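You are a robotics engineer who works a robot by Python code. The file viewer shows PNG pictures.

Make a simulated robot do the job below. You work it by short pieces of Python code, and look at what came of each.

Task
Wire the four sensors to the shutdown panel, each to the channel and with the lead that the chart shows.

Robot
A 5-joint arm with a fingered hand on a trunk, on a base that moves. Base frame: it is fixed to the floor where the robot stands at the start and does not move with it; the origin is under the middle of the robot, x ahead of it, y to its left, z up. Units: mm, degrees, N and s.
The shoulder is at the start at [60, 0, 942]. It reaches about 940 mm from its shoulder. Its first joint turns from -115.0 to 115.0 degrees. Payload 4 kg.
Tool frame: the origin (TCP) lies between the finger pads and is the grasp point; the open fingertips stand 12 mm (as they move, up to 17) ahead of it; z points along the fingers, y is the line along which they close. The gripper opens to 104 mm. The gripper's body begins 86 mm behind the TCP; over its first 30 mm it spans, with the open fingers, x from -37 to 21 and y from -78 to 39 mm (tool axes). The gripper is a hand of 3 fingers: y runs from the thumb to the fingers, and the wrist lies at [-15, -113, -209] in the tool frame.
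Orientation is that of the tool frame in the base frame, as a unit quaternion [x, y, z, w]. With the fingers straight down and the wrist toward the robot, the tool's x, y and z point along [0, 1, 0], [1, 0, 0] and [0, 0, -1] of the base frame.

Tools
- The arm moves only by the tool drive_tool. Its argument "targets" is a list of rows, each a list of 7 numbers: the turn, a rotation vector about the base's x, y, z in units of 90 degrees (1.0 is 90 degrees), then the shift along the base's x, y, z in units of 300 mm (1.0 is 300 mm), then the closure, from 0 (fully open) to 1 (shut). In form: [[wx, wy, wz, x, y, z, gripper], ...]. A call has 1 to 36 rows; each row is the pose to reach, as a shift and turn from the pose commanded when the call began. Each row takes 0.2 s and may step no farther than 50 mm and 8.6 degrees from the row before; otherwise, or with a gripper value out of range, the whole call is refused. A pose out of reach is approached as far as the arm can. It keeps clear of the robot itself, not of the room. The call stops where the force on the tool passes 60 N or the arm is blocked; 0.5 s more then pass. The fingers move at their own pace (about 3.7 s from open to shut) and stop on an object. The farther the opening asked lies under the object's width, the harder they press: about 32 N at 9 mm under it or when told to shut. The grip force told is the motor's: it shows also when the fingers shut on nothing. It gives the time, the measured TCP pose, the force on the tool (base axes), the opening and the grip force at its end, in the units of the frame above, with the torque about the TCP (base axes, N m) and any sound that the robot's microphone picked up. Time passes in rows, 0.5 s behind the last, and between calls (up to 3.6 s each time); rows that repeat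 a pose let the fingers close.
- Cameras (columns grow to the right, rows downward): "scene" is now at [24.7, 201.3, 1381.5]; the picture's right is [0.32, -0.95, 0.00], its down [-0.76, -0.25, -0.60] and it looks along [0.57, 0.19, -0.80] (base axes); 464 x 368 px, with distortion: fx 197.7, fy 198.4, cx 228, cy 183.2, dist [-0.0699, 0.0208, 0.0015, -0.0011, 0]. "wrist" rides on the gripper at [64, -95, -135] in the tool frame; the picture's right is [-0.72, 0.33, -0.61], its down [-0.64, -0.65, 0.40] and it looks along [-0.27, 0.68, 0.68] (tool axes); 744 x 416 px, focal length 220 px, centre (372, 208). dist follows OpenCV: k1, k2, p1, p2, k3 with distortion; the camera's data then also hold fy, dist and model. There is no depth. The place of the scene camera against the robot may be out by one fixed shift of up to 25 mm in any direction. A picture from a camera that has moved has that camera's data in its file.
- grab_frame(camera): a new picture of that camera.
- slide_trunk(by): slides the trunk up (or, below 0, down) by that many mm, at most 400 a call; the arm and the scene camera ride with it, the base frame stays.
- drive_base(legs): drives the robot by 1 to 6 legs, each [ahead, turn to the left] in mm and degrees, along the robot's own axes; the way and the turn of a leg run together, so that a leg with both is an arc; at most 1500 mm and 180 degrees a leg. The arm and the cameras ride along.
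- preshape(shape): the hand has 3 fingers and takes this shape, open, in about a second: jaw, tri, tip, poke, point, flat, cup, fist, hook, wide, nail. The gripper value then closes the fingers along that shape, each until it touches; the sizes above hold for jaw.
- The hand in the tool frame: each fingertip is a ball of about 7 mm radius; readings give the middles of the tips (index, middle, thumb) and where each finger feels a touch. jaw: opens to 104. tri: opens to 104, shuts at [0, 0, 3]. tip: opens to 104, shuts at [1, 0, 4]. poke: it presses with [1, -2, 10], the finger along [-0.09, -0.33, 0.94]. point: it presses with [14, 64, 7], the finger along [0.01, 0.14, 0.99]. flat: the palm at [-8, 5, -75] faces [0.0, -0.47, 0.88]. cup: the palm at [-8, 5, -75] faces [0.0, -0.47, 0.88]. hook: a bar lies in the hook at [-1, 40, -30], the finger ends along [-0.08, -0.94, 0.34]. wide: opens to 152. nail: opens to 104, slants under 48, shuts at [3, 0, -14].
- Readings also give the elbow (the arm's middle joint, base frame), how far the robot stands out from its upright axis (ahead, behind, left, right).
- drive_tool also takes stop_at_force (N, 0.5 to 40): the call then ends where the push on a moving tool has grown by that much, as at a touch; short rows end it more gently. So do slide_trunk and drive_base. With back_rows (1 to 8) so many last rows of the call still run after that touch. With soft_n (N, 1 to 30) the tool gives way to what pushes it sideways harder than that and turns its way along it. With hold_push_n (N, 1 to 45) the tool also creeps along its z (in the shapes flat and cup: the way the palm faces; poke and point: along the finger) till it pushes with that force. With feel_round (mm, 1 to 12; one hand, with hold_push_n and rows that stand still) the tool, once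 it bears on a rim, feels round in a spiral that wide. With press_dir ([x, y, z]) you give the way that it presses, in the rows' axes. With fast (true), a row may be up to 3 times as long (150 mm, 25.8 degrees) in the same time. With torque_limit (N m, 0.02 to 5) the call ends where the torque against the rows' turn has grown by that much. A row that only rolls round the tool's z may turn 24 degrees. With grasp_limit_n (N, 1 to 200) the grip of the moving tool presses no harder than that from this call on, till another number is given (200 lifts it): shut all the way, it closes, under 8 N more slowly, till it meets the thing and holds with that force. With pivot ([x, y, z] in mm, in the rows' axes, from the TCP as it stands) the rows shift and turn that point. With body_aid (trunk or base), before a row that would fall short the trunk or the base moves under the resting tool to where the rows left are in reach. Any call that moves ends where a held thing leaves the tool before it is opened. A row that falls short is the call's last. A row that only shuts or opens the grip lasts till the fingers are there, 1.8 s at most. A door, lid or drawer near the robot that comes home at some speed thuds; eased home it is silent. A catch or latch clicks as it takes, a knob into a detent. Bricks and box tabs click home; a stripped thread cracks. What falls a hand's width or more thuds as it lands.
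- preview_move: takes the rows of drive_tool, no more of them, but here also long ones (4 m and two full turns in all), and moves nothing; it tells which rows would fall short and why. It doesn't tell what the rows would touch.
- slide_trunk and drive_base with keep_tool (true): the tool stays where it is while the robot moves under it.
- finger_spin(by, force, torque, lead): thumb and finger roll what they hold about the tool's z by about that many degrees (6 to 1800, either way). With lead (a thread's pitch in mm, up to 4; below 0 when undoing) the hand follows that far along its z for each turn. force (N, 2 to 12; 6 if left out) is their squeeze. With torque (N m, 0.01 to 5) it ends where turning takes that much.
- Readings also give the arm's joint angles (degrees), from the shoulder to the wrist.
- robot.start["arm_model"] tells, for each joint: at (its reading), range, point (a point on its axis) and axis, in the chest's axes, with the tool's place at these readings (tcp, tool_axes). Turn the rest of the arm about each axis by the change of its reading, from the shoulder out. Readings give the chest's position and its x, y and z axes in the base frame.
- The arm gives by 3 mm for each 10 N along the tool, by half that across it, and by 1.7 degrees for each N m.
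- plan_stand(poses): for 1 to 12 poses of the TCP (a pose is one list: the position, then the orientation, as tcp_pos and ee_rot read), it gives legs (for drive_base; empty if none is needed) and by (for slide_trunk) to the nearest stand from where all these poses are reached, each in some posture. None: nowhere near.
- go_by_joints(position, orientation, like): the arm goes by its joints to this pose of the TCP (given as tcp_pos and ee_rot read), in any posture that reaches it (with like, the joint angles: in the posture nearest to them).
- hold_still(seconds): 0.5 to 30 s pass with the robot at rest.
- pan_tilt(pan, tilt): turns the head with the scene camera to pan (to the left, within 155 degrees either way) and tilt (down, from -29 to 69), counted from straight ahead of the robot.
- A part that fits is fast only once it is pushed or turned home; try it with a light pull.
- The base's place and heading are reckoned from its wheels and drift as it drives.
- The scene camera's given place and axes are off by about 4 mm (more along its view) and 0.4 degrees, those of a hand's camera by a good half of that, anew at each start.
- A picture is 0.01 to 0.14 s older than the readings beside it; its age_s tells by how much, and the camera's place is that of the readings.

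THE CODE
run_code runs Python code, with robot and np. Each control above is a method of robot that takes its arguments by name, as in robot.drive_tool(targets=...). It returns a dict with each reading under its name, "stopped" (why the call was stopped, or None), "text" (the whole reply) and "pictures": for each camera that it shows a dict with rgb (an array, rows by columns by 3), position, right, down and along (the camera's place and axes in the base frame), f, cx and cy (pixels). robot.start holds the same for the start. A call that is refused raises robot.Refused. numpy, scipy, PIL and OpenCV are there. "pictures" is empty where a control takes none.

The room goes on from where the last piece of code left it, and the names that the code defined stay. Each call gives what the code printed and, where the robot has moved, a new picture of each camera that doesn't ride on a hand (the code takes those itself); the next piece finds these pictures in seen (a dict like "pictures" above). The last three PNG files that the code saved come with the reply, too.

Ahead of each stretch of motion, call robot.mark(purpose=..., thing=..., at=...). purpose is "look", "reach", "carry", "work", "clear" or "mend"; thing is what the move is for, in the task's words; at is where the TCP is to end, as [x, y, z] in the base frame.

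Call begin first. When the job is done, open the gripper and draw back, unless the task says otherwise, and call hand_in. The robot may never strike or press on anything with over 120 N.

Request:
begin()

```text
The code runs in /workdir/runs/start0.
time: 0.0
tcp_pos: [142.5, 262.7, 1340.3]
ee_rot: [0.183, 0.983, 0.0, -0.002]
ft_force: [1.1, -0.6, 0.8]
wrist_torque: [0.0, -0.01, -0.01]
grip_width: 103.4
grip_force: 0.1
shape: jaw
fingertips: [[6.2, 57.7, 2.7], [-11.4, 59.4, 4.2], [-0.1, -59.7, 2.2]]
joint angles: [-69.3, -17.8, 0.0, 63.7, 0.0, 97.0, 0.4]
elbow: [35.2, -67.0, 1275.3]
trunk travel left (down, up): [-455.0, 535.0]
robot x, y, heading: [-0.1, 0.9, -0.1]
stands out: [286.0, 286.0, 333.0, 326.0]
chest position: [0.1, -0.1, 941.4]
chest axes: [[1.0, 0.0, 0.0], [0.0, 1.0, -0.0001], [0.0, 0.0001, 1.0]]
head pan, tilt: [18.4, 53.4]
at 0 s; pictures: scene
```

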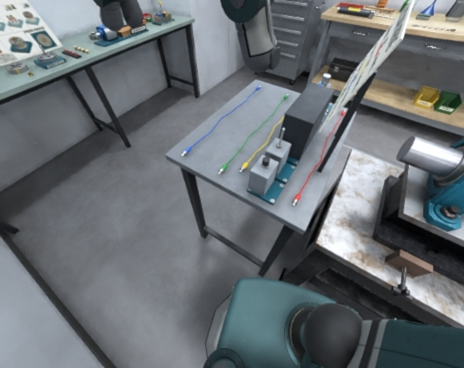

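```python
import json
from PIL import Image
s=robot.start
for k,v in s.items():
    if k not in('pictures',): print(k, ':', v)
for c,p in s['pictures'].items():
    print(c,{k:v for k,v in p.items() if k!='rgb'})
p=s['pictures']['scene']
Image.fromarray(p['rgb']).resize((1392,1104),Image.LANCZOS).save('a.png')
w=robot.grab_frame(camera='wrist')
print(w['text'])
print({k:v for k,v in w['pictures']['wrist'].items() if k!='rgb'})
Image.fromarray(w['pictures']['wrist']['rgb']).resize((1488,832),Image.LANCZOS).save('b.png')
```

```text
stopped : None
text : time: 0.0
tcp_pos: [142.5, 262.7, 1340.3]
ee_rot: [0.183, 0.983, 0.0, -0.002]
ft_force: [1.1, -0.6, 0.8]
wrist_torque: [0.0, -0.01, -0.01]
grip_width: 103.4
grip_force: 0.1
shape: jaw
fingertips: [[6.2, 57.7, 2.7], [-11.4, 59.4, 4.2], [-0.1, -59.7, 2.2]]
joint angles: [-69.3, -17.8, 0.0, 63.7, 0.0, 97.0, 0.4]
elbow: [35.2, -67.0, 1275.3]
trunk travel left (down, up): [-455.0, 535.0]
robot x, y, heading: [-0.1, 0.9, -0.1]
stands out: [286.0, 286.0, 333.0, 326.0]
chest position: [0.1, -0.1, 941.4]
chest axes: [[1.0, 0.0, 0.0], [0.0, 1.0, -0.0001], [0.0, 0.0001, 1.0]]
head pan, tilt: [18.4, 53.4]
time : 0.0
tcp_pos : [142.5, 262.7, 1340.3]
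ee_rot : [0.183, 0.983, 0.0, -0.002]
ft_force : [1.1, -0.6, 0.8]
wrist_torque : [0.0, -0.01, -0.01]
grip_width : 103.4
grip_force : 0.1
shape : jaw
fingertips : [[6.2, 57.7, 2.7], [-11.4, 59.4, 4.2], [-0.1, -59.7, 2.2]]
joint angles : [-69.3, -17.8, 0.0, 63.7, 0.0, 97.0, 0.4]
elbow : [35.2, -67.0, 1275.3]
trunk travel left (down, up) : [-455.0, 535.0]
robot x, y, heading : [-0.1, 0.9, -0.1]
stands out : [286.0, 286.0, 333.0, 326.0]
chest position : [0.1, -0.1, 941.4]
chest axes : [[1.0, 0.0, 0.0], [0.0, 1.0, -0.0001], [0.0, 0.0001, 1.0]]
head pan, tilt : [18.4, 53.4]
arm_model : {'at': [-69.28, -17.76, 0.0, 63.73, 0.0, 97.03, 0.44], 'range': [[-112.0, 112.0], [-18.0, 155.0], [0.0, 0.0], [2.0, 147.0], [0.0, 0.0], [-115.0, 115.0], [-172.0, 172.0]], 'point': [[60.0, -0.1, -99.9], [60.0, -0.1, 0.1], [49.0, -29.1, 97.0], [36.0, -63.7, 334.7], [55.7, -11.7, 440.4], [117.0, 150.5, 608.0], [131.9, 189.9, 552.1]], 'axis': [[0.0, 0.0001, -1.0], [-0.9354, 0.3537, 0.0001], [0.0, 0.0, 0.0], [-0.9354, 0.3537, 0.0001], [0.0, 0.0, 0.0], [-0.9354, 0.3537, 0.0001], [0.2129, 0.563, -0.7986]], 'slides': [False, False, False, False, False, False, False], 'tcp': [142.8, 262.2, 398.9], 'tool_axes': [[-0.9331, 0.3595, 0.0047], [0.3595, 0.9332, 0.0001], [-0.0043, 0.0018, -1.0]]}
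scene {'position': array([  24.7,  201.3, 1381.5]), 'right': array([ 3.162e-01, -9.487e-01,  1.000e-04]), 'down': array([-0.762 , -0.2541, -0.5957]), 'along': array([ 0.5651,  0.1883, -0.8032]), 'f': 197.7, 'cx': 228.0, 'cy': 183.2, 'fy': 198.4, 'dist': array([-0.0699,  0.0208,  0.0015, -0.0011,  0.    ]), 'model': 'radial', 'age_s': 0.074}
wrist {'position': array([  48.8,  197.6, 1476. ]), 'right': array([0.7907, 0.0433, 0.6106]), 'down': array([ 0.3606, -0.839 , -0.4075]), 'along': array([ 0.4947,  0.5424, -0.679 ]), 'f': 219.9, 'cx': 372.0, 'cy': 208.0, 'age_s': 0.098}
taken
{'position': array([  48.8,  197.6, 1476. ]), 'right': array([0.7907, 0.0433, 0.6106]), 'down': array([ 0.3606, -0.839 , -0.4075]), 'along': array([ 0.4947,  0.5424, -0.679 ]), 'f': 219.9, 'cx': 372.0, 'cy': 208.0, 'age_s': 0.098}
at 0 s; pictures: a.png, b.png
```

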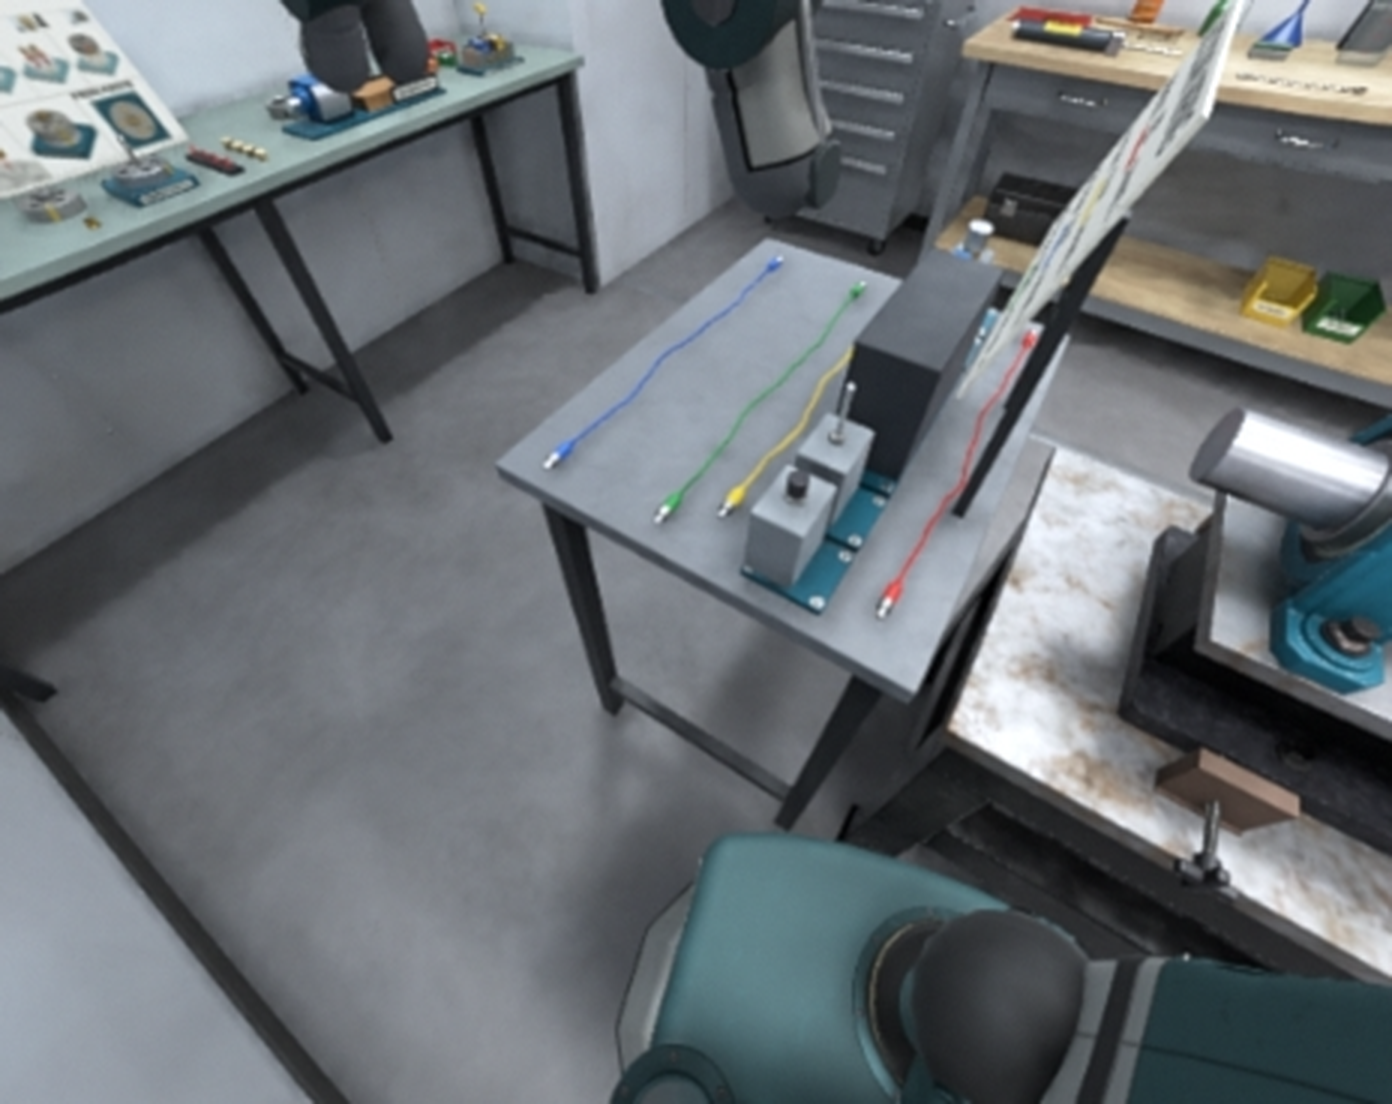

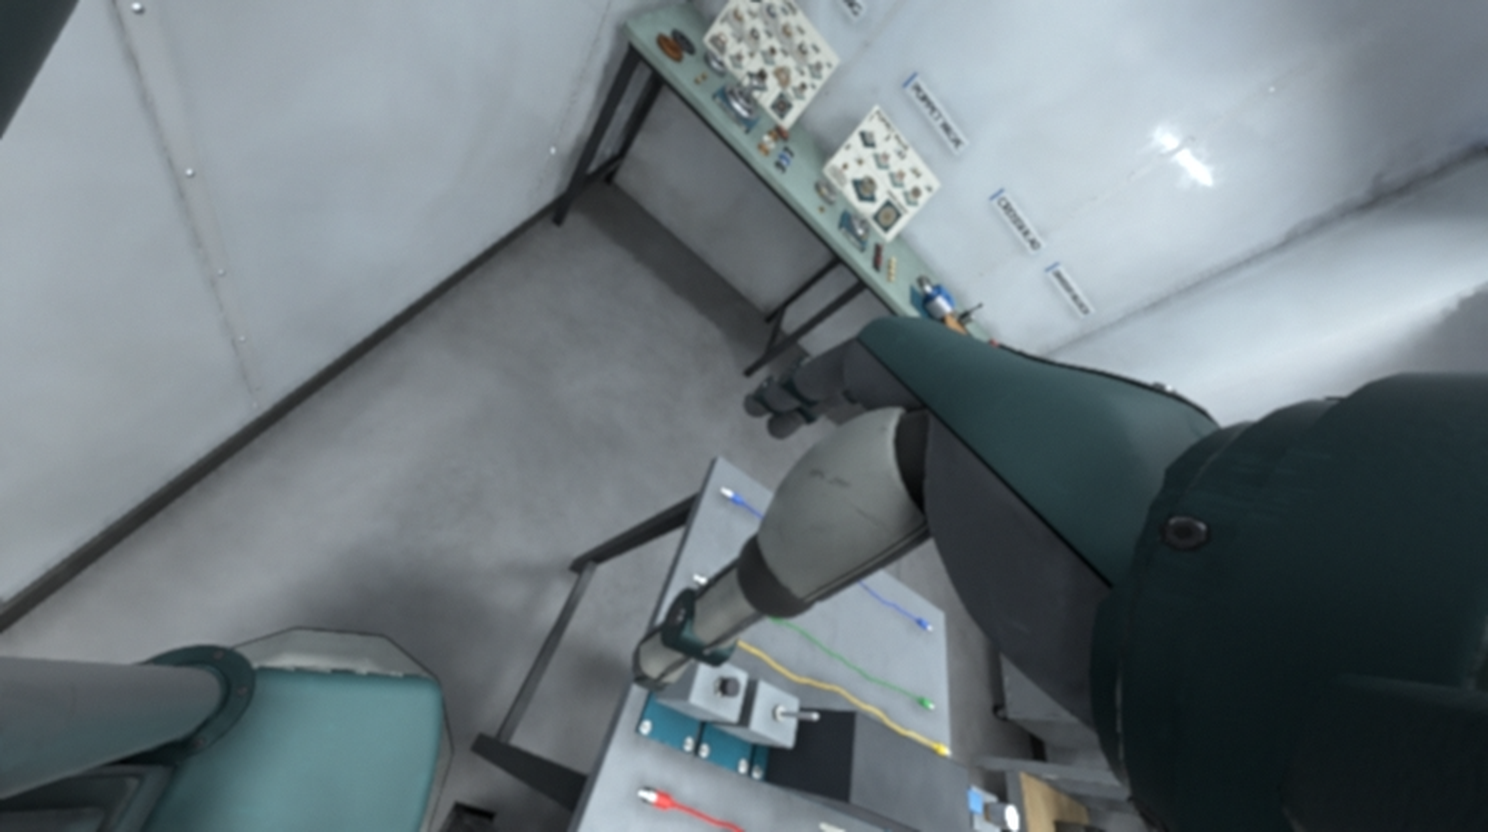

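```python
import cv2
from scipy.spatial.transform import Rotation as R
from scipy.optimize import least_squares
np.set_printoptions(precision=2,suppress=True,linewidth=160)
def ray(p,u,v):
    fx=p['f'];fy=p.get('fy',fx)
    if 'dist' in p and p['dist'] is not None:
        K=np.array([[fx,0,p['cx']],[0,fy,p['cy']],[0,0,1.]])
        x,y=cv2.undistortPointsIter(np.array([[[u,v]]],float),K,np.array(p['dist'],float),None,None,(3,100,1e-9))[0,0]
    else:
        x=(u-p['cx'])/fx;y=(v-p['cy'])/fy
    d=np.array(p['right'])*x+np.array(p['down'])*y+np.array(p['along'])
    return np.array(p['position'],float),d/np.linalg.norm(d)
def onz(p,u,v,z):
    o,d=ray(p,u,v);return o+d*(z-o[2])/d[2]
def proj(p,X):
    X=np.atleast_2d(np.array(X,float))-p['position']
    c=np.stack([X@p['right'],X@p['down'],X@p['along']],1)
    x=c[:,0]/c[:,2];y=c[:,1]/c[:,2]
    fx=p['f'];fy=p.get('fy',fx)
    if 'dist' in p and p['dist'] is not None:
        k1,k2,p1,p2,k3=p['dist'];r2=x*x+y*y;k=1+k1*r2+k2*r2**2+k3*r2**3
        x,y=x*k+2*p1*x*y+p2*(r2+2*x*x),y*k+p1*(r2+2*y*y)+2*p2*x*y
    return np.stack([fx*x+p['cx'],fy*y+p['cy']],1)
def tri(*obs):
    A=np.zeros((3,3));b=np.zeros(3);rs=[]
    for p,u,v in obs:
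        o,d=ray(p,u,v);M=np.eye(3)-np.outer(d,d);A+=M;b+=M@o;rs.append((o,M))
    X=np.linalg.solve(A,b)
    return X,[round(float(np.linalg.norm(M@(X-o))),1) for o,M in rs]
def crop(p,box,k,name,grid=True):
    from PIL import ImageDraw
    im=Image.fromarray(p['rgb']).crop(box).resize(((box[2]-box[0])*k,(box[3]-box[1])*k),Image.BICUBIC)
    if grid:
        d=ImageDraw.Draw(im);st=10 if k>=6 else (20 if k>=3 else 50)
        for u in range(-(-box[0]//st)*st,box[2],st):
            x=(u-box[0]+.5)*k;d.line([x,0,x,8],fill='yellow');d.text((x+2,8),str(u),fill='yellow')
        for v in range(-(-box[1]//st)*st,box[3],st):
            y=(v-box[1]+.5)*k;d.line([0,y,8,y],fill='yellow');d.text((10,y-5),str(v),fill='yellow')
    im.save(name);return im
S0=s['pictures']['scene'];W0=w['pictures']['wrist']
print(tri((S0,498/3,465/3),(W0,718/2,456/2)))
print(tri((S0,767/3,239/3),(W0,946/2,614/2)))
print('feet',onz(S0,612/3,712/3,0),onz(S0,785/3,825/3,0),onz(W0,574/2,568/2,0),onz(W0,478/2,742/2,0))
for z in (700,750,800,850):
    print(z,[onz(S0,u/3,v/3,z)[:2] for u,v in [(498,465),(912,697),(767,239),(1070,338),(550,505)]],[onz(W0,u/2,v/2,z)[:2] for u,v in [(718,456),(946,614)]])
print('other feet',[onz(S0,u/3,v/3,0)[:2] for u,v in [(385,440),(592,292),(303,392),(508,262),(600,287),(740,200),(0,700),(330,1100),(50,695),(775,222),(878,252)]])
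print('wall',[onz(W0,u/2,v/2,0)[:2] for u,v in [(0,630),(300,400),(558,224),(748,375)]])
```

```text
(array([434.76, 572.74, 870.45]), [2.2, 2.2])
(array([1165.1 ,  405.78,  838.22]), [6.1, 6.1])
feet [478.81 536.22   0.  ] [359.15  79.72   0.  ] [487.31 527.08   0.  ] [358.96  82.07   0.  ]
700 [array([570.16, 699.28]), array([380.47,  25.58]), array([1453.06,  465.22]), array([1265.48, -218.96]), array([519.66, 580.97])] [array([544.79, 675.82]), array([1409.06,  443.68])]
750 [array([530.14, 662.75]), array([354.37,  38.47]), array([1348.26,  445.85]), array([1174.44, -188.13]), array([483.35, 553.12])] [array([512.83, 645.01]), array([1321.41,  427.83])]
800 [array([490.12, 626.21]), array([328.27,  51.36]), array([1243.47,  426.49]), array([1083.41, -157.29]), array([447.03, 525.26])] [array([480.87, 614.2 ]), array([1233.77,  411.97])]
850 [array([450.1 , 589.68]), array([302.17,  64.26]), array([1138.67,  407.13]), array([ 992.38, -126.46]), array([410.72, 497.41])] [array([448.92, 583.38]), array([1146.12,  396.12])]
other feet [array([1116.16, 1646.38]), array([2195.73, 1348.09]), array([1242.77, 2111.83]), array([2323.01, 1835.  ]), array([2244.77, 1331.4 ]), array([3309.43,  977.05]), array([  -6.98, 2036.76]), array([-350.07,  737.5 ]), array([  44.51, 1925.37]), array([3115.09,  740.28]), array([2978.41,  201.16])]
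wall [array([-466.93,  244.66]), array([-316.19,  807.56]), array([  54.39, 1928.29]), array([1136.48, 1640.04])]
at 0 s; pictures: none, as the robot has not moved
```

```python
crop(W0,(300,320,420,416),10,'a.png')
crop(S0,(160,70,370,240),6,'b.png')
for z in (600,700,800): print(z,[onz(S0,u/3,v/3,z)[:2] for u,v in [(950,730),(1390,980),(1055,450)]])
for z in (750,800,840): print('chest',z,[onz(S0,u/3,v/3,z)[:2] for u,v in [(720,840),(900,860),(650,1040)]],[onz(W0,u/2,v/2,z)[:2] for u,v in [(440,680),(260,668)]])
print('plugs',[onz(S0,u/3,v/3,858)[:2] for u,v in [(546,467),(572,443),(781,258),(657,522),(680,495),(863,284),(722,515),(880,616),(900,580),(1035,325)]])
```

```text
600 [array([400.52, -55.53]), array([ 263.46, -546.03]), array([1030.26, -222.17])]
700 [array([352.43, -22.67]), array([ 232.91, -450.4 ]), array([ 901.59, -167.98])]
800 [array([304.34,  10.19]), array([ 202.36, -354.77]), array([ 772.92, -113.8 ])]
chest 750 [array([144.11, 203.52]), array([180.24,  31.04]), array([-25.74, 214.19])] [array([137.61, 202.37]), array([-28.57, 204.02])]
chest 800 [array([134.65, 203.34]), array([167.93,  44.52]), array([-21.75, 213.17])] [array([131.49, 202.04]), array([-23.24, 203.58])]
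chest 840 [array([127.09, 203.2 ]), array([158.08,  55.3 ]), array([-18.55, 212.36])] [array([126.6 , 201.78]), array([-18.97, 203.22])]
plugs [array([459.12, 525.21]), array([507.87, 512.71]), array([1059.95,  363.8 ]), array([420.28, 365.52]), array([467.38, 353.79]), array([1020.45,  212.52]), array([453.65, 298.19]), array([376.64, 107.05]), array([427.99,  92.14]), array([995.54, -68.56])]
at 0 s; pictures: a.png, b.png
```

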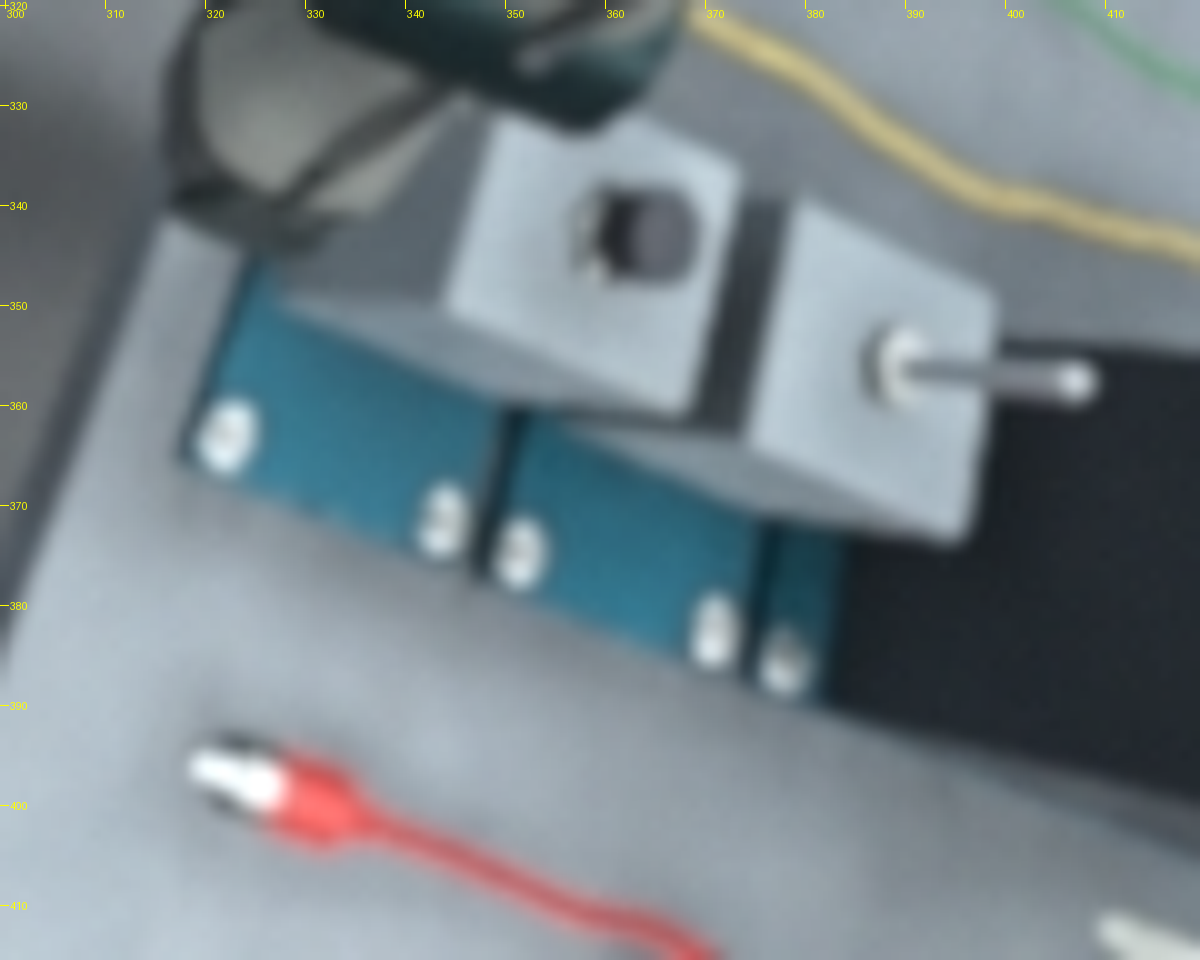

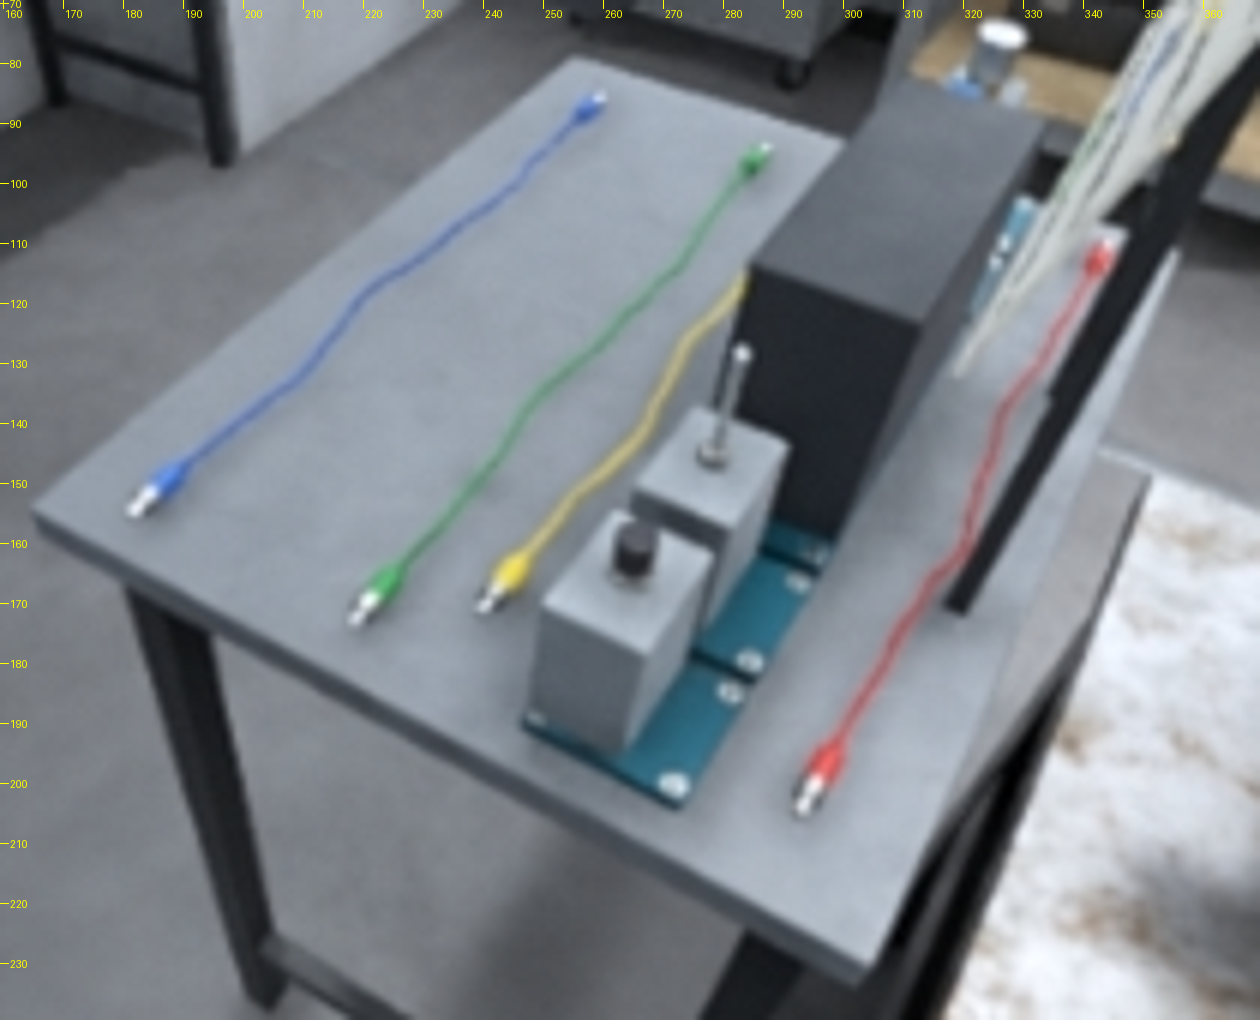

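```python
robot.mark(purpose='look',thing='floor behind the base',at=list(s['tcp_pos']))
r=robot.pan_tilt(pan=150,tilt=62)
print(r['text'])
p=robot.grab_frame(camera='scene')['pictures']['scene'];S1=p
crop(p,(0,0,464,368),3,'a.png')
print({k:v for k,v in p.items() if k!='rgb'})
```

```text
time: 2.6
tcp_pos: [142.5, 262.8, 1340.3]
ee_rot: [0.183, 0.983, 0.0, -0.002]
ft_force: [-0.8, 0.2, 0.9]
wrist_torque: [0.02, -0.04, 0.01]
grip_width: 103.4
grip_force: 0.0
shape: jaw
fingertips: [[6.2, 57.7, 2.7], [-11.4, 59.4, 4.2], [-0.1, -59.7, 2.2]]
joint angles: [-69.3, -17.8, 0.0, 63.7, 0.0, 97.0, 0.4]
elbow: [35.2, -67.0, 1275.3]
trunk travel left (down, up): [-455.0, 535.0]
robot x, y, heading: [-0.1, 0.9, -0.1]
stands out: [286.0, 286.0, 333.0, 326.0]
chest position: [0.1, -0.1, 941.4]
chest axes: [[1.0, 0.0, 0.0], [0.0, 1.0, -0.0001], [0.0, 0.0001, 1.0]]
head pan, tilt: [149.9, 62.0]
{'position': array([-126.4,  211.5, 1369.1]), 'right': array([ 0.5 ,  0.86, -0.  ]), 'down': array([ 0.76, -0.44, -0.47]), 'along': array([-0.41,  0.24, -0.88]), 'f': 197.7, 'cx': 228.0, 'cy': 183.2, 'fy': 198.4, 'dist': array([-0.07,  0.02,  0.  , -0.  ,  0.  ]), 'model': 'radial', 'age_s': 0.096}
at 3 s; pictures: scene, a.png
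```

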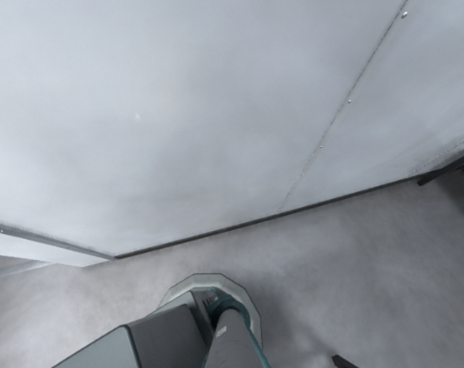

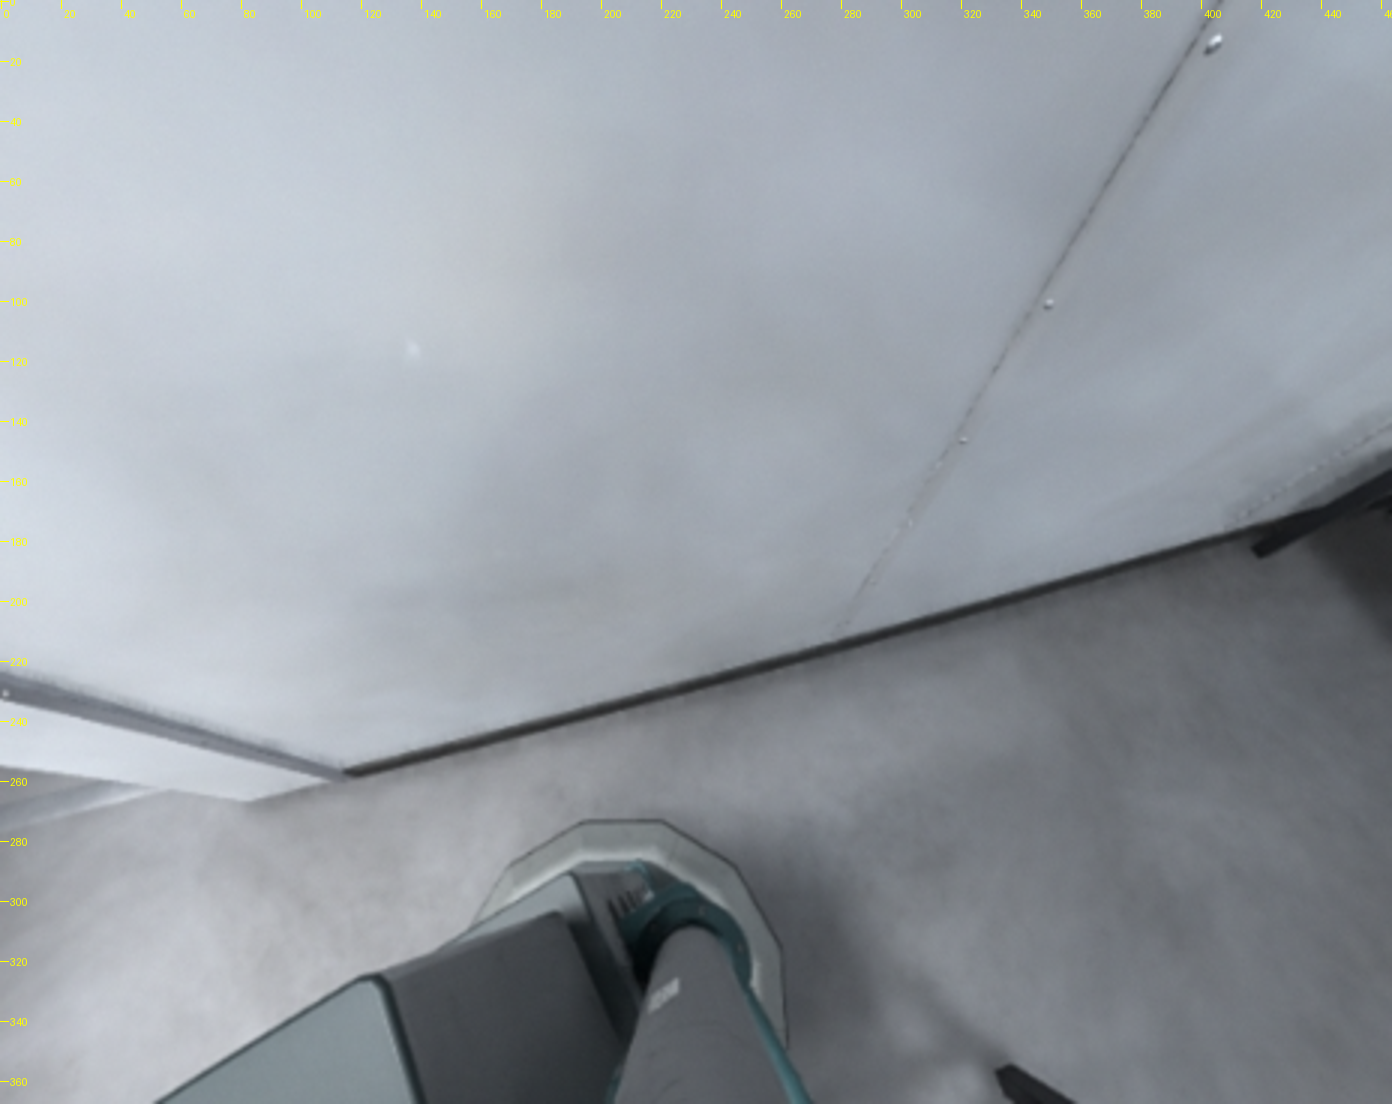

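```python
print([onz(S1,u,v,0)[:2] for u,v in [(115,259),(280,215),(410,178),(333,357)]])
robot.mark(purpose='reach',thing='leads at the front of the shutdown panel',at=[843,778,1340])
r=robot.pan_tilt(pan=5,tilt=32)
r=robot.drive_base(legs=[[-120,0],[0,74.9],[1145,0],[727,-180]])
print(r['text'])
S2=robot.grab_frame(camera='scene')['pictures']['scene']
W2=robot.grab_frame(camera='wrist')['pictures']['wrist']
crop(S2,(0,0,464,368),3,'a.png');crop(W2,(0,0,744,416),2,'b.png')
```

```text
[array([-642.16, -360.3 ]), array([-341.53,  773.66]), array([ -35.33, 1924.72]), array([475.92, 537.22])]
time: 21.6
tcp_pos: [867.5, 780.8, 1341.1]
ee_rot: [0.876, 0.482, 0.002, -0.001]
ft_force: [0.2, -0.7, -0.5]
wrist_torque: [-0.04, 0.01, -0.04]
grip_width: 103.4
grip_force: 0.1
shape: jaw
fingertips: [[6.2, 57.7, 2.7], [-11.4, 59.4, 4.2], [-0.1, -59.7, 2.2]]
joint angles: [-69.3, -17.7, 0.0, 63.6, 0.0, 97.1, 0.5]
elbow: [569.4, 948.9, 1276.3]
trunk travel left (down, up): [-455.0, 535.0]
robot x, y, heading: [635.2, 968.8, -101.2]
stands out: [286.0, 286.0, 333.0, 326.0]
chest position: [638.0, 973.2, 941.5]
chest axes: [[-0.1952, -0.9808, 0.0004], [0.9808, -0.1952, -0.0001], [0.0002, 0.0004, 1.0]]
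head pan, tilt: [86.9, 49.0]
cut short: leg 4
at 22 s; pictures: scene, a.png, b.png
```

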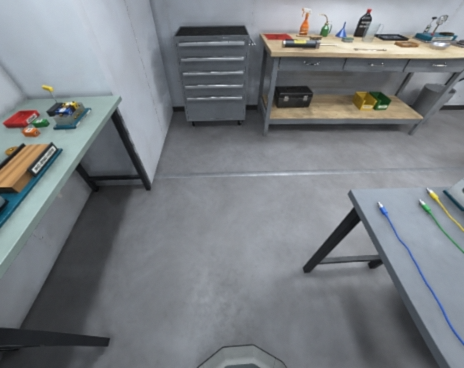

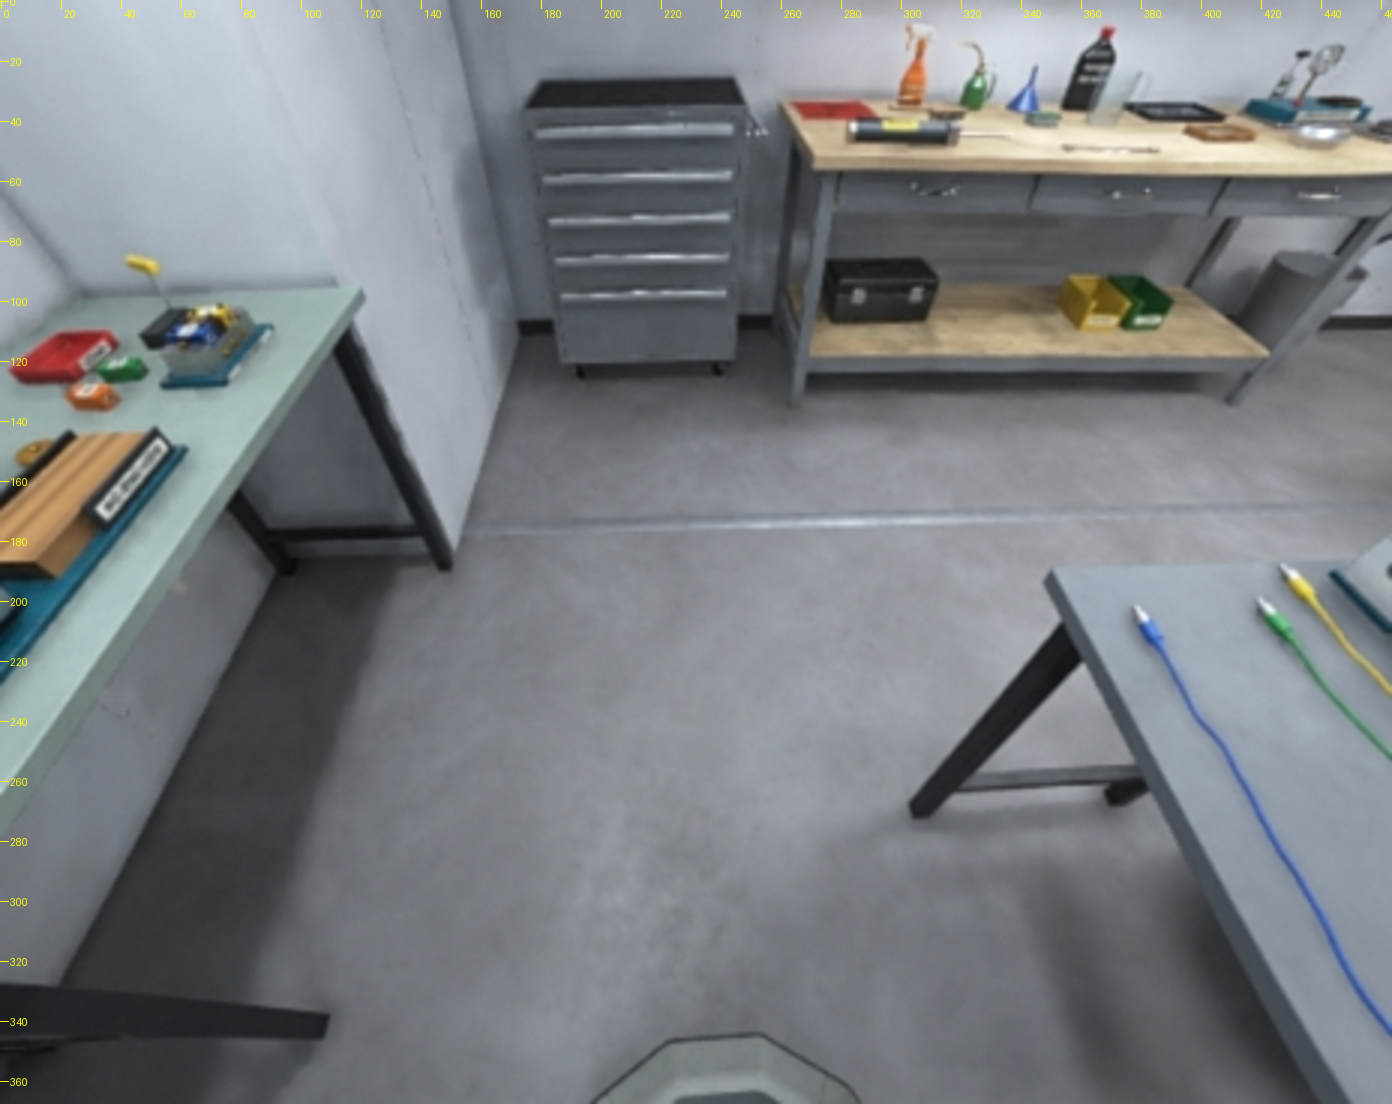

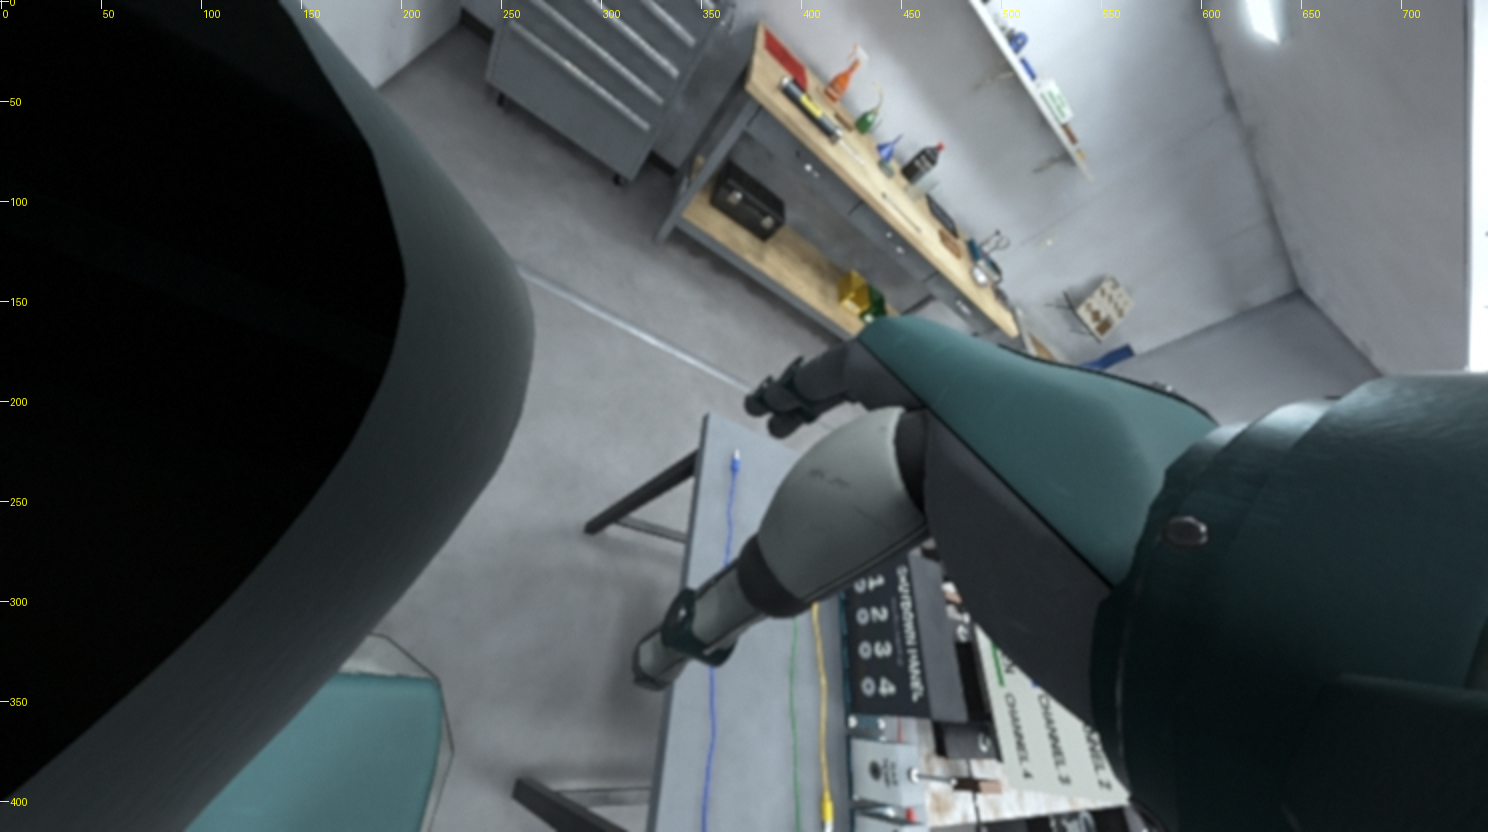

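```python
print({k:v for k,v in r.items() if k not in('text','pictures')})
print({k:v for k,v in S2.items() if k!='rgb'});print({k:v for k,v in W2.items() if k!='rgb'})
print(tri((S2,349,189.5),(S0,255.3,79.3)),tri((W2,353.5,206),(W0,473,307)))
print([onz(S2,u,v,850)[:2] for u,v in [(350,189.5),(450,367)]],[onz(W2,u,v,850)[:2] for u,v in [(354,206),(329,415)]])
print(onz(W2,258,394,0),onz(W2,293,264,0),onz(S2,305,270,0))
crop(W2,(320,260,580,416),5,'a.png')
```

```text
{'stopped': None, 'time': 21.6, 'tcp_pos': [867.5, 780.8, 1341.1], 'ee_rot': [0.876, 0.482, 0.002, -0.001], 'ft_force': [0.2, -0.7, -0.5], 'wrist_torque': [-0.04, 0.01, -0.04], 'grip_width': 103.4, 'grip_force': 0.1, 'shape': 'jaw', 'fingertips': [[6.2, 57.7, 2.7], [-11.4, 59.4, 4.2], [-0.1, -59.7, 2.2]], 'joint angles': [-69.3, -17.7, 0.0, 63.6, 0.0, 97.1, 0.5], 'elbow': [569.4, 948.9, 1276.3], 'trunk travel left (down, up)': [-455.0, 535.0], 'robot x, y, heading': [635.2, 968.8, -101.2], 'stands out': [286.0, 286.0, 333.0, 326.0], 'chest position': [638.0, 973.2, 941.5], 'chest axes': [[-0.1952, -0.9808, 0.0004], [0.9808, -0.1952, -0.0001], [0.0002, 0.0004, 1.0]], 'head pan, tilt': [86.9, 49.0], 'cut short': 'leg 4'}
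{'position': array([ 911.1,  974.4, 1388.6]), 'right': array([-0.25, -0.97,  0.  ]), 'down': array([-0.73,  0.19, -0.66]), 'along': array([ 0.64, -0.16, -0.76]), 'f': 197.7, 'cx': 228.0, 'cy': 183.2, 'fy': 198.4, 'dist': array([-0.07,  0.02,  0.  , -0.  ,  0.  ]), 'model': 'radial', 'age_s': 0.071}
{'position': array([ 821.3,  886.5, 1476.1]), 'right': array([-0.11, -0.78,  0.61]), 'down': array([-0.89, -0.19, -0.41]), 'along': array([ 0.44, -0.59, -0.68]), 'f': 219.9, 'cx': 372.0, 'cy': 208.0, 'age_s': 0.095}
(array([1238.39,  421.69,  814.97]), [11.1, 11.1]) (array([1236.47,  409.28,  803.4 ]), [5.1, 5.1])
[array([1226.71,  438.97]), array([768.43, 537.59])] [array([1212.6 ,  435.06]), array([618.71, 560.06])]
[532.88 506.83   0.  ] [1187.26  361.91    0.  ] [1188.8   357.49    0.  ]
at 22 s; pictures: a.png
```

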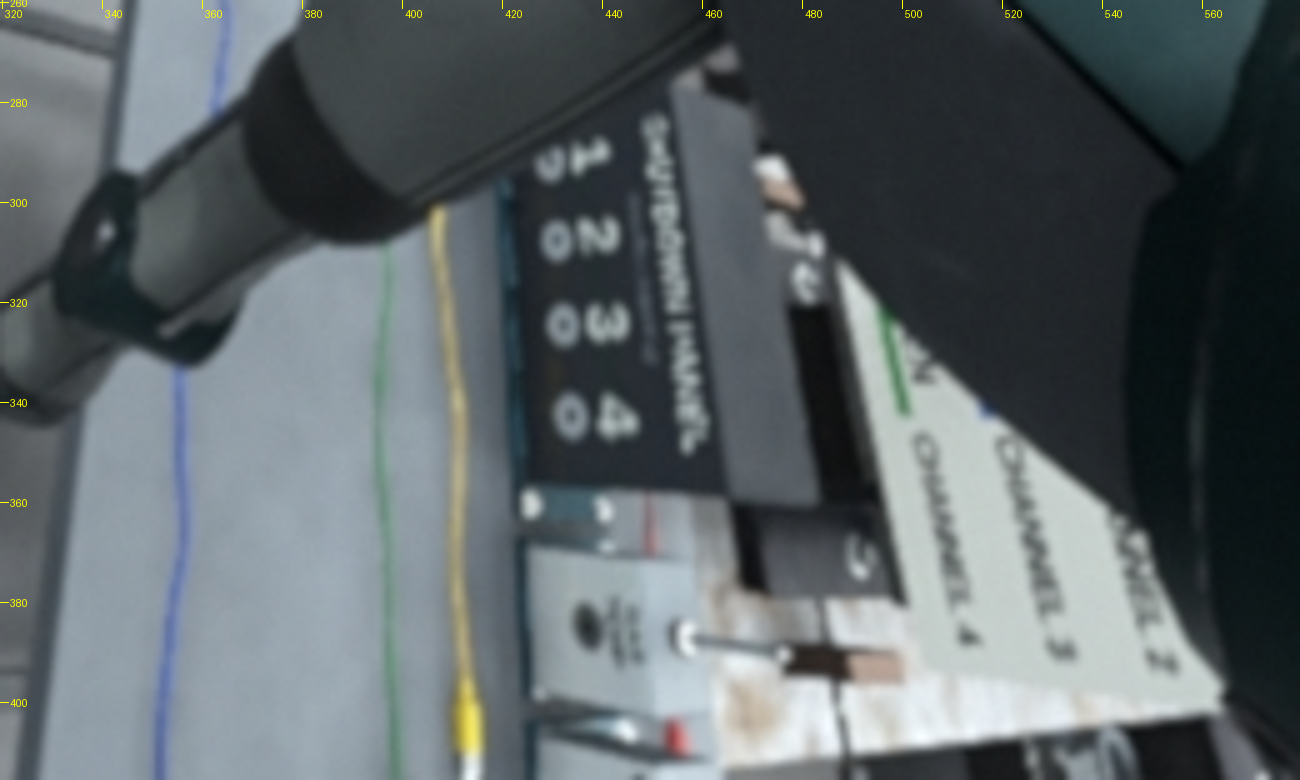

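```python
AM=s['arm_model'];Q0=np.array(AM['at']);JP=np.array(AM['point']);JA=np.array(AM['axis']);IDX=[0,1,3,5,6]
TCP0=np.array(AM['tcp']);RT0=R.from_matrix(np.array(AM['tool_axes']).T).as_matrix()
RNG=np.array(AM['range'])[IDX]
def fk_c(q5,full=False):
    M=np.eye(3);t=np.zeros(3);pts=[]
    for k,i in enumerate(IDX):
        pts.append(M@JP[i]+t)
        a=JA[i]/np.linalg.norm(JA[i]);Ri=R.from_rotvec(a*np.radians(q5[k]-Q0[i])).as_matrix()
        t=M@(JP[i]-Ri@JP[i])+t;M=M@Ri
    if full: return M@TCP0+t,M@RT0,pts
    return M@TCP0+t,M@RT0
def chest(r): return np.array(r['chest position']),R.from_matrix(np.array(r['chest axes']).T).as_matrix()
def fk(q5,r):
    c,C=chest(r);p,M=fk_c(q5);return c+C@p,C@M
def q5of(r): return np.array(r['joint angles'])[IDX]
def pose(r): return np.array(r['tcp_pos']),R.from_quat(r['ee_rot']).as_matrix()
A_T=RT0.T@JA[6]/np.linalg.norm(JA[6]);W_T=RT0.T@(JP[5]-TCP0)
print('roll axis',A_T*100,'wrist',W_T,RT0.T@(JP[6]-TCP0))
print(fk(q5of(r),r),pose(r))
print(fk_c([0,0,0,0,0],True))
last=r
# wrist camera in tool frame
P,M=pose(s);print(M.T@(W0['position']-P),M.T@W0['right'],M.T@W0['down'],M.T@W0['along'])
print([m for m in dir(robot) if not m.startswith('_')])
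```

```text
roll axis [-0.   60.18 79.87] wrist [ -15.1  -113.48 -209.19] [ -15.1   -71.37 -153.28]
(array([ 867.45,  782.22, 1340.79]), array([[ 0.54,  0.84,  0.  ],
       [ 0.84, -0.54,  0.  ],
       [ 0.  ,  0.  , -1.  ]])) (array([ 867.5,  780.8, 1341.1]), array([[ 0.54,  0.84,  0.  ],
       [ 0.84, -0.54,  0.  ],
       [ 0.  ,  0.  , -1.  ]]))
(array([ 95.32,  14.84, 929.45]), array([[-0. , -0.8,  0.6],
       [ 1. , -0. , -0. ],
       [ 0. ,  0.6,  0.8]]), [array([ 60. ,  -0.1, -99.9]), array([60.01, -0.11,  0.1 ]), array([ 97.37,  -0.17, 339.49]), array([ 60.07,  -0.21, 694.09]), array([ 60.08,  -0.23, 764.08])])
[  64.53  -94.56 -135.38] [-0.72  0.32 -0.61] [-0.64 -0.65  0.41] [-0.27  0.68  0.68]
['Refused', 'start']
at 22 s; pictures: none, as the robot has not moved
```

```python
def ik(r,pos,vt,vw,pt=(0,0,0),q0=None,verbose=False):
    # tool point pt at pos, tool vector vt along world vw
    vt=np.array(vt,float);vt/=np.linalg.norm(vt);vw=np.array(vw,float);vw/=np.linalg.norm(vw);pt=np.array(pt,float)
    if q0 is None:q0=[0,30,70,50,0]
    q0=np.clip(q0,RNG[:,0]+.01,RNG[:,1]-.01)
    def f(q):
        p,M=fk(q,r);return np.r_[p+M@pt-pos,300*(M@vt-vw),1e-4*(q-q0)]
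    o=least_squares(f,q0,bounds=(RNG[:,0],RNG[:,1]))
    e=np.linalg.norm(o.fun[:6])
    if e>0.5: print('IK residual',round(e,1),o.x)
    return o.x
def rows_from(poses,grips,start):
    p0,M0=start;rows=[]
    for (p,M),g in zip(poses,grips):
        rows.append([float(x) for x in np.r_[R.from_matrix(M@M0.T).as_rotvec()/(np.pi/2),(p-p0)/300,g]])
    return rows
def dense_q(qs,r,smax=42,amax=7.5,ease=True):
    from scipy.interpolate import PchipInterpolator
    qs=np.array(qs,float)
    def cost(a,b):return max(np.linalg.norm(a[0]-b[0])/smax,np.degrees(R.from_matrix(a[1]@b[1].T).magnitude())/amax)
    ps=[fk(q,r) for q in qs];t=np.r_[0,np.cumsum([max(cost(a,b),1e-3) for a,b in zip(ps,ps[1:])])]
    sp=PchipInterpolator(t,qs);tt=np.linspace(0,t[-1],400);pp=[fk(q,r) for q in sp(tt)]
    c=np.r_[0,np.cumsum([cost(a,b) for a,b in zip(pp,pp[1:])])]
    n=1
    while True:
        wts=np.ones(n)
        if ease and n>=3: wts[0]=.5;wts[-1]=.4
        if wts.sum()>=c[-1]:break
        n+=1
    cs=np.cumsum(wts)/wts.sum()*c[-1]
    return sp(np.interp(cs,c,tt))
def brief(r):
    print({k:r[k] for k in r if k not in('text','pictures','elbow','trunk travel left (down, up)','stands out','chest position','chest axes','head pan, tilt','robot x, y, heading')})
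def grab(c):
    return robot.grab_frame(camera=c)['pictures'][c]
print(onz(W2,413,403,858))
c,C=chest(last)
tgt=c+C@np.array([400,0,0]);tgt[2]=1120
q1=ik(last,tgt,[0,0,1],[0,0,-1]);print(q1)
qs=dense_q([q5of(last),q1],last)
for q in qs: print(q,fk_c(q)[0])
rows=rows_from([fk(q,last) for q in qs],[0]*len(qs),fk(q5of(last),last))
print(robot.preview_move(targets=rows)['text'])
```

```text
[570.82 282.63 858.  ]
IK residual 44.4 [  2.2  -18.   102.76  63.46  -1.05]
[  2.2  -18.   102.76  63.46  -1.05]
[-65.87 -17.71  65.48  95.48   0.43] [161.48 263.92 391.14]
[-59.18 -17.74  69.14  92.34   0.28] [199.   262.63 374.54]
[-52.7  -17.77  72.69  89.29   0.14] [235.67 255.53 357.51]
[-46.4  -17.8   76.14  86.33   0.  ] [270.72 243.09 340.13]
[-40.26 -17.82  79.5   83.44  -0.13] [303.49 225.79 322.44]
[-34.26 -17.85  82.79  80.61  -0.26] [333.41 204.16 304.49]
[-28.36 -17.87  86.02  77.84  -0.39] [360.04 178.74 286.3 ]
[-22.56 -17.9   89.2   75.11  -0.51] [383.01 150.09 267.91]
[-16.84 -17.92  92.33  72.42  -0.64] [402.   118.78 249.35]
[-11.19 -17.94  95.43  69.76  -0.76] [416.81  85.36 230.62]
[ -5.58 -17.97  98.5   67.12  -0.88] [427.26  50.42 211.76]
[ -0.02 -17.99 101.55  64.51  -1.  ] [433.26  14.5  192.78]
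[  2.2  -18.   102.76  63.46  -1.05] [434.41  -0.01 185.15]
every row is in reach
fingertips at the last pose, as now bent (base frame): [[546.0, 489.0, 1118.0], [530.0, 492.0, 1117.0], [566.0, 604.0, 1130.0]]
at 22 s; pictures: scene
```

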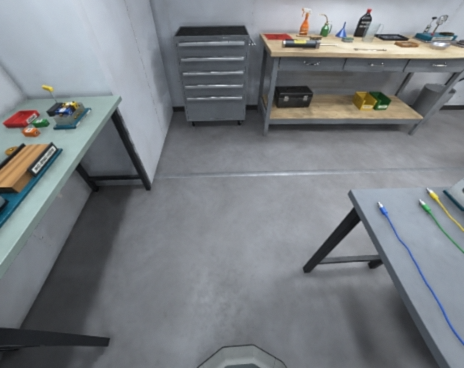

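```python
tgt=c+C@np.array([490,0,0]);tgt[2]=1100
q1=ik(last,tgt,[0,0,1],[0,0,-1]);print(q1)
qs=dense_q([q5of(last),q1],last)
rows=rows_from([fk(q,last) for q in qs],[0]*len(qs),pose(last))
robot.mark(purpose='reach',thing='plugs at the right ends of the leads',at=[float(x) for x in tgt])
r=robot.drive_tool(targets=rows);brief(r);print(tgt)
robot.mark(purpose='look',thing='chart, sensors and shutdown panel',at=[float(x) for x in tgt])
r=robot.pan_tilt(pan=5,tilt=28);print(r['text']);last=r
S3=grab('scene');W3=grab('wrist')
crop(S3,(110,50,360,290),5,'a.png');crop(W3,(0,0,744,416),2,'b.png')
```

```text
[  2.   -12.85 104.31  51.56  -0.  ]
{'stopped': None, 'time': 25.1, 'tcp_pos': [542.3, 491.2, 1098.9], 'ee_rot': [0.993, -0.117, 0.0, 0.0], 'ft_force': [0.5, 0.3, 0.3], 'wrist_torque': [-0.01, 0.02, -0.01], 'grip_width': 103.6, 'grip_force': 0.1, 'shape': 'jaw', 'fingertips': [[6.2, 57.7, 2.7], [-11.4, 59.4, 4.2], [-0.1, -59.7, 2.2]], 'joint angles': [2.1, -12.9, 0.0, 104.4, 0.0, 51.6, 0.0], "joints allow a turn about the tool's z of": [0.0, 0.0]}
[ 542.36  492.63 1100.  ]
time: 27.1
tcp_pos: [542.0, 491.2, 1099.0]
ee_rot: [0.993, -0.117, 0.0, 0.0]
ft_force: [0.4, 0.3, 0.4]
wrist_torque: [0.04, 0.01, 0.04]
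grip_width: 103.6
grip_force: 0.0
shape: jaw
fingertips: [[6.2, 57.7, 2.7], [-11.4, 59.4, 4.2], [-0.1, -59.7, 2.2]]
joint angles: [2.1, -12.9, 0.0, 104.4, 0.0, 51.6, 0.0]
elbow: [637.5, 952.1, 1284.2]
trunk travel left (down, up): [-455.0, 535.0]
robot x, y, heading: [635.2, 968.8, -101.2]
stands out: [566.0, 286.0, 326.0, 326.0]
chest position: [637.9, 972.9, 941.5]
chest axes: [[-0.1954, -0.9807, 0.0], [0.9807, -0.1954, -0.0001], [0.0001, 0.0, 1.0]]
head pan, tilt: [5.0, 27.9]
at 27 s; pictures: scene, a.png, b.png
```

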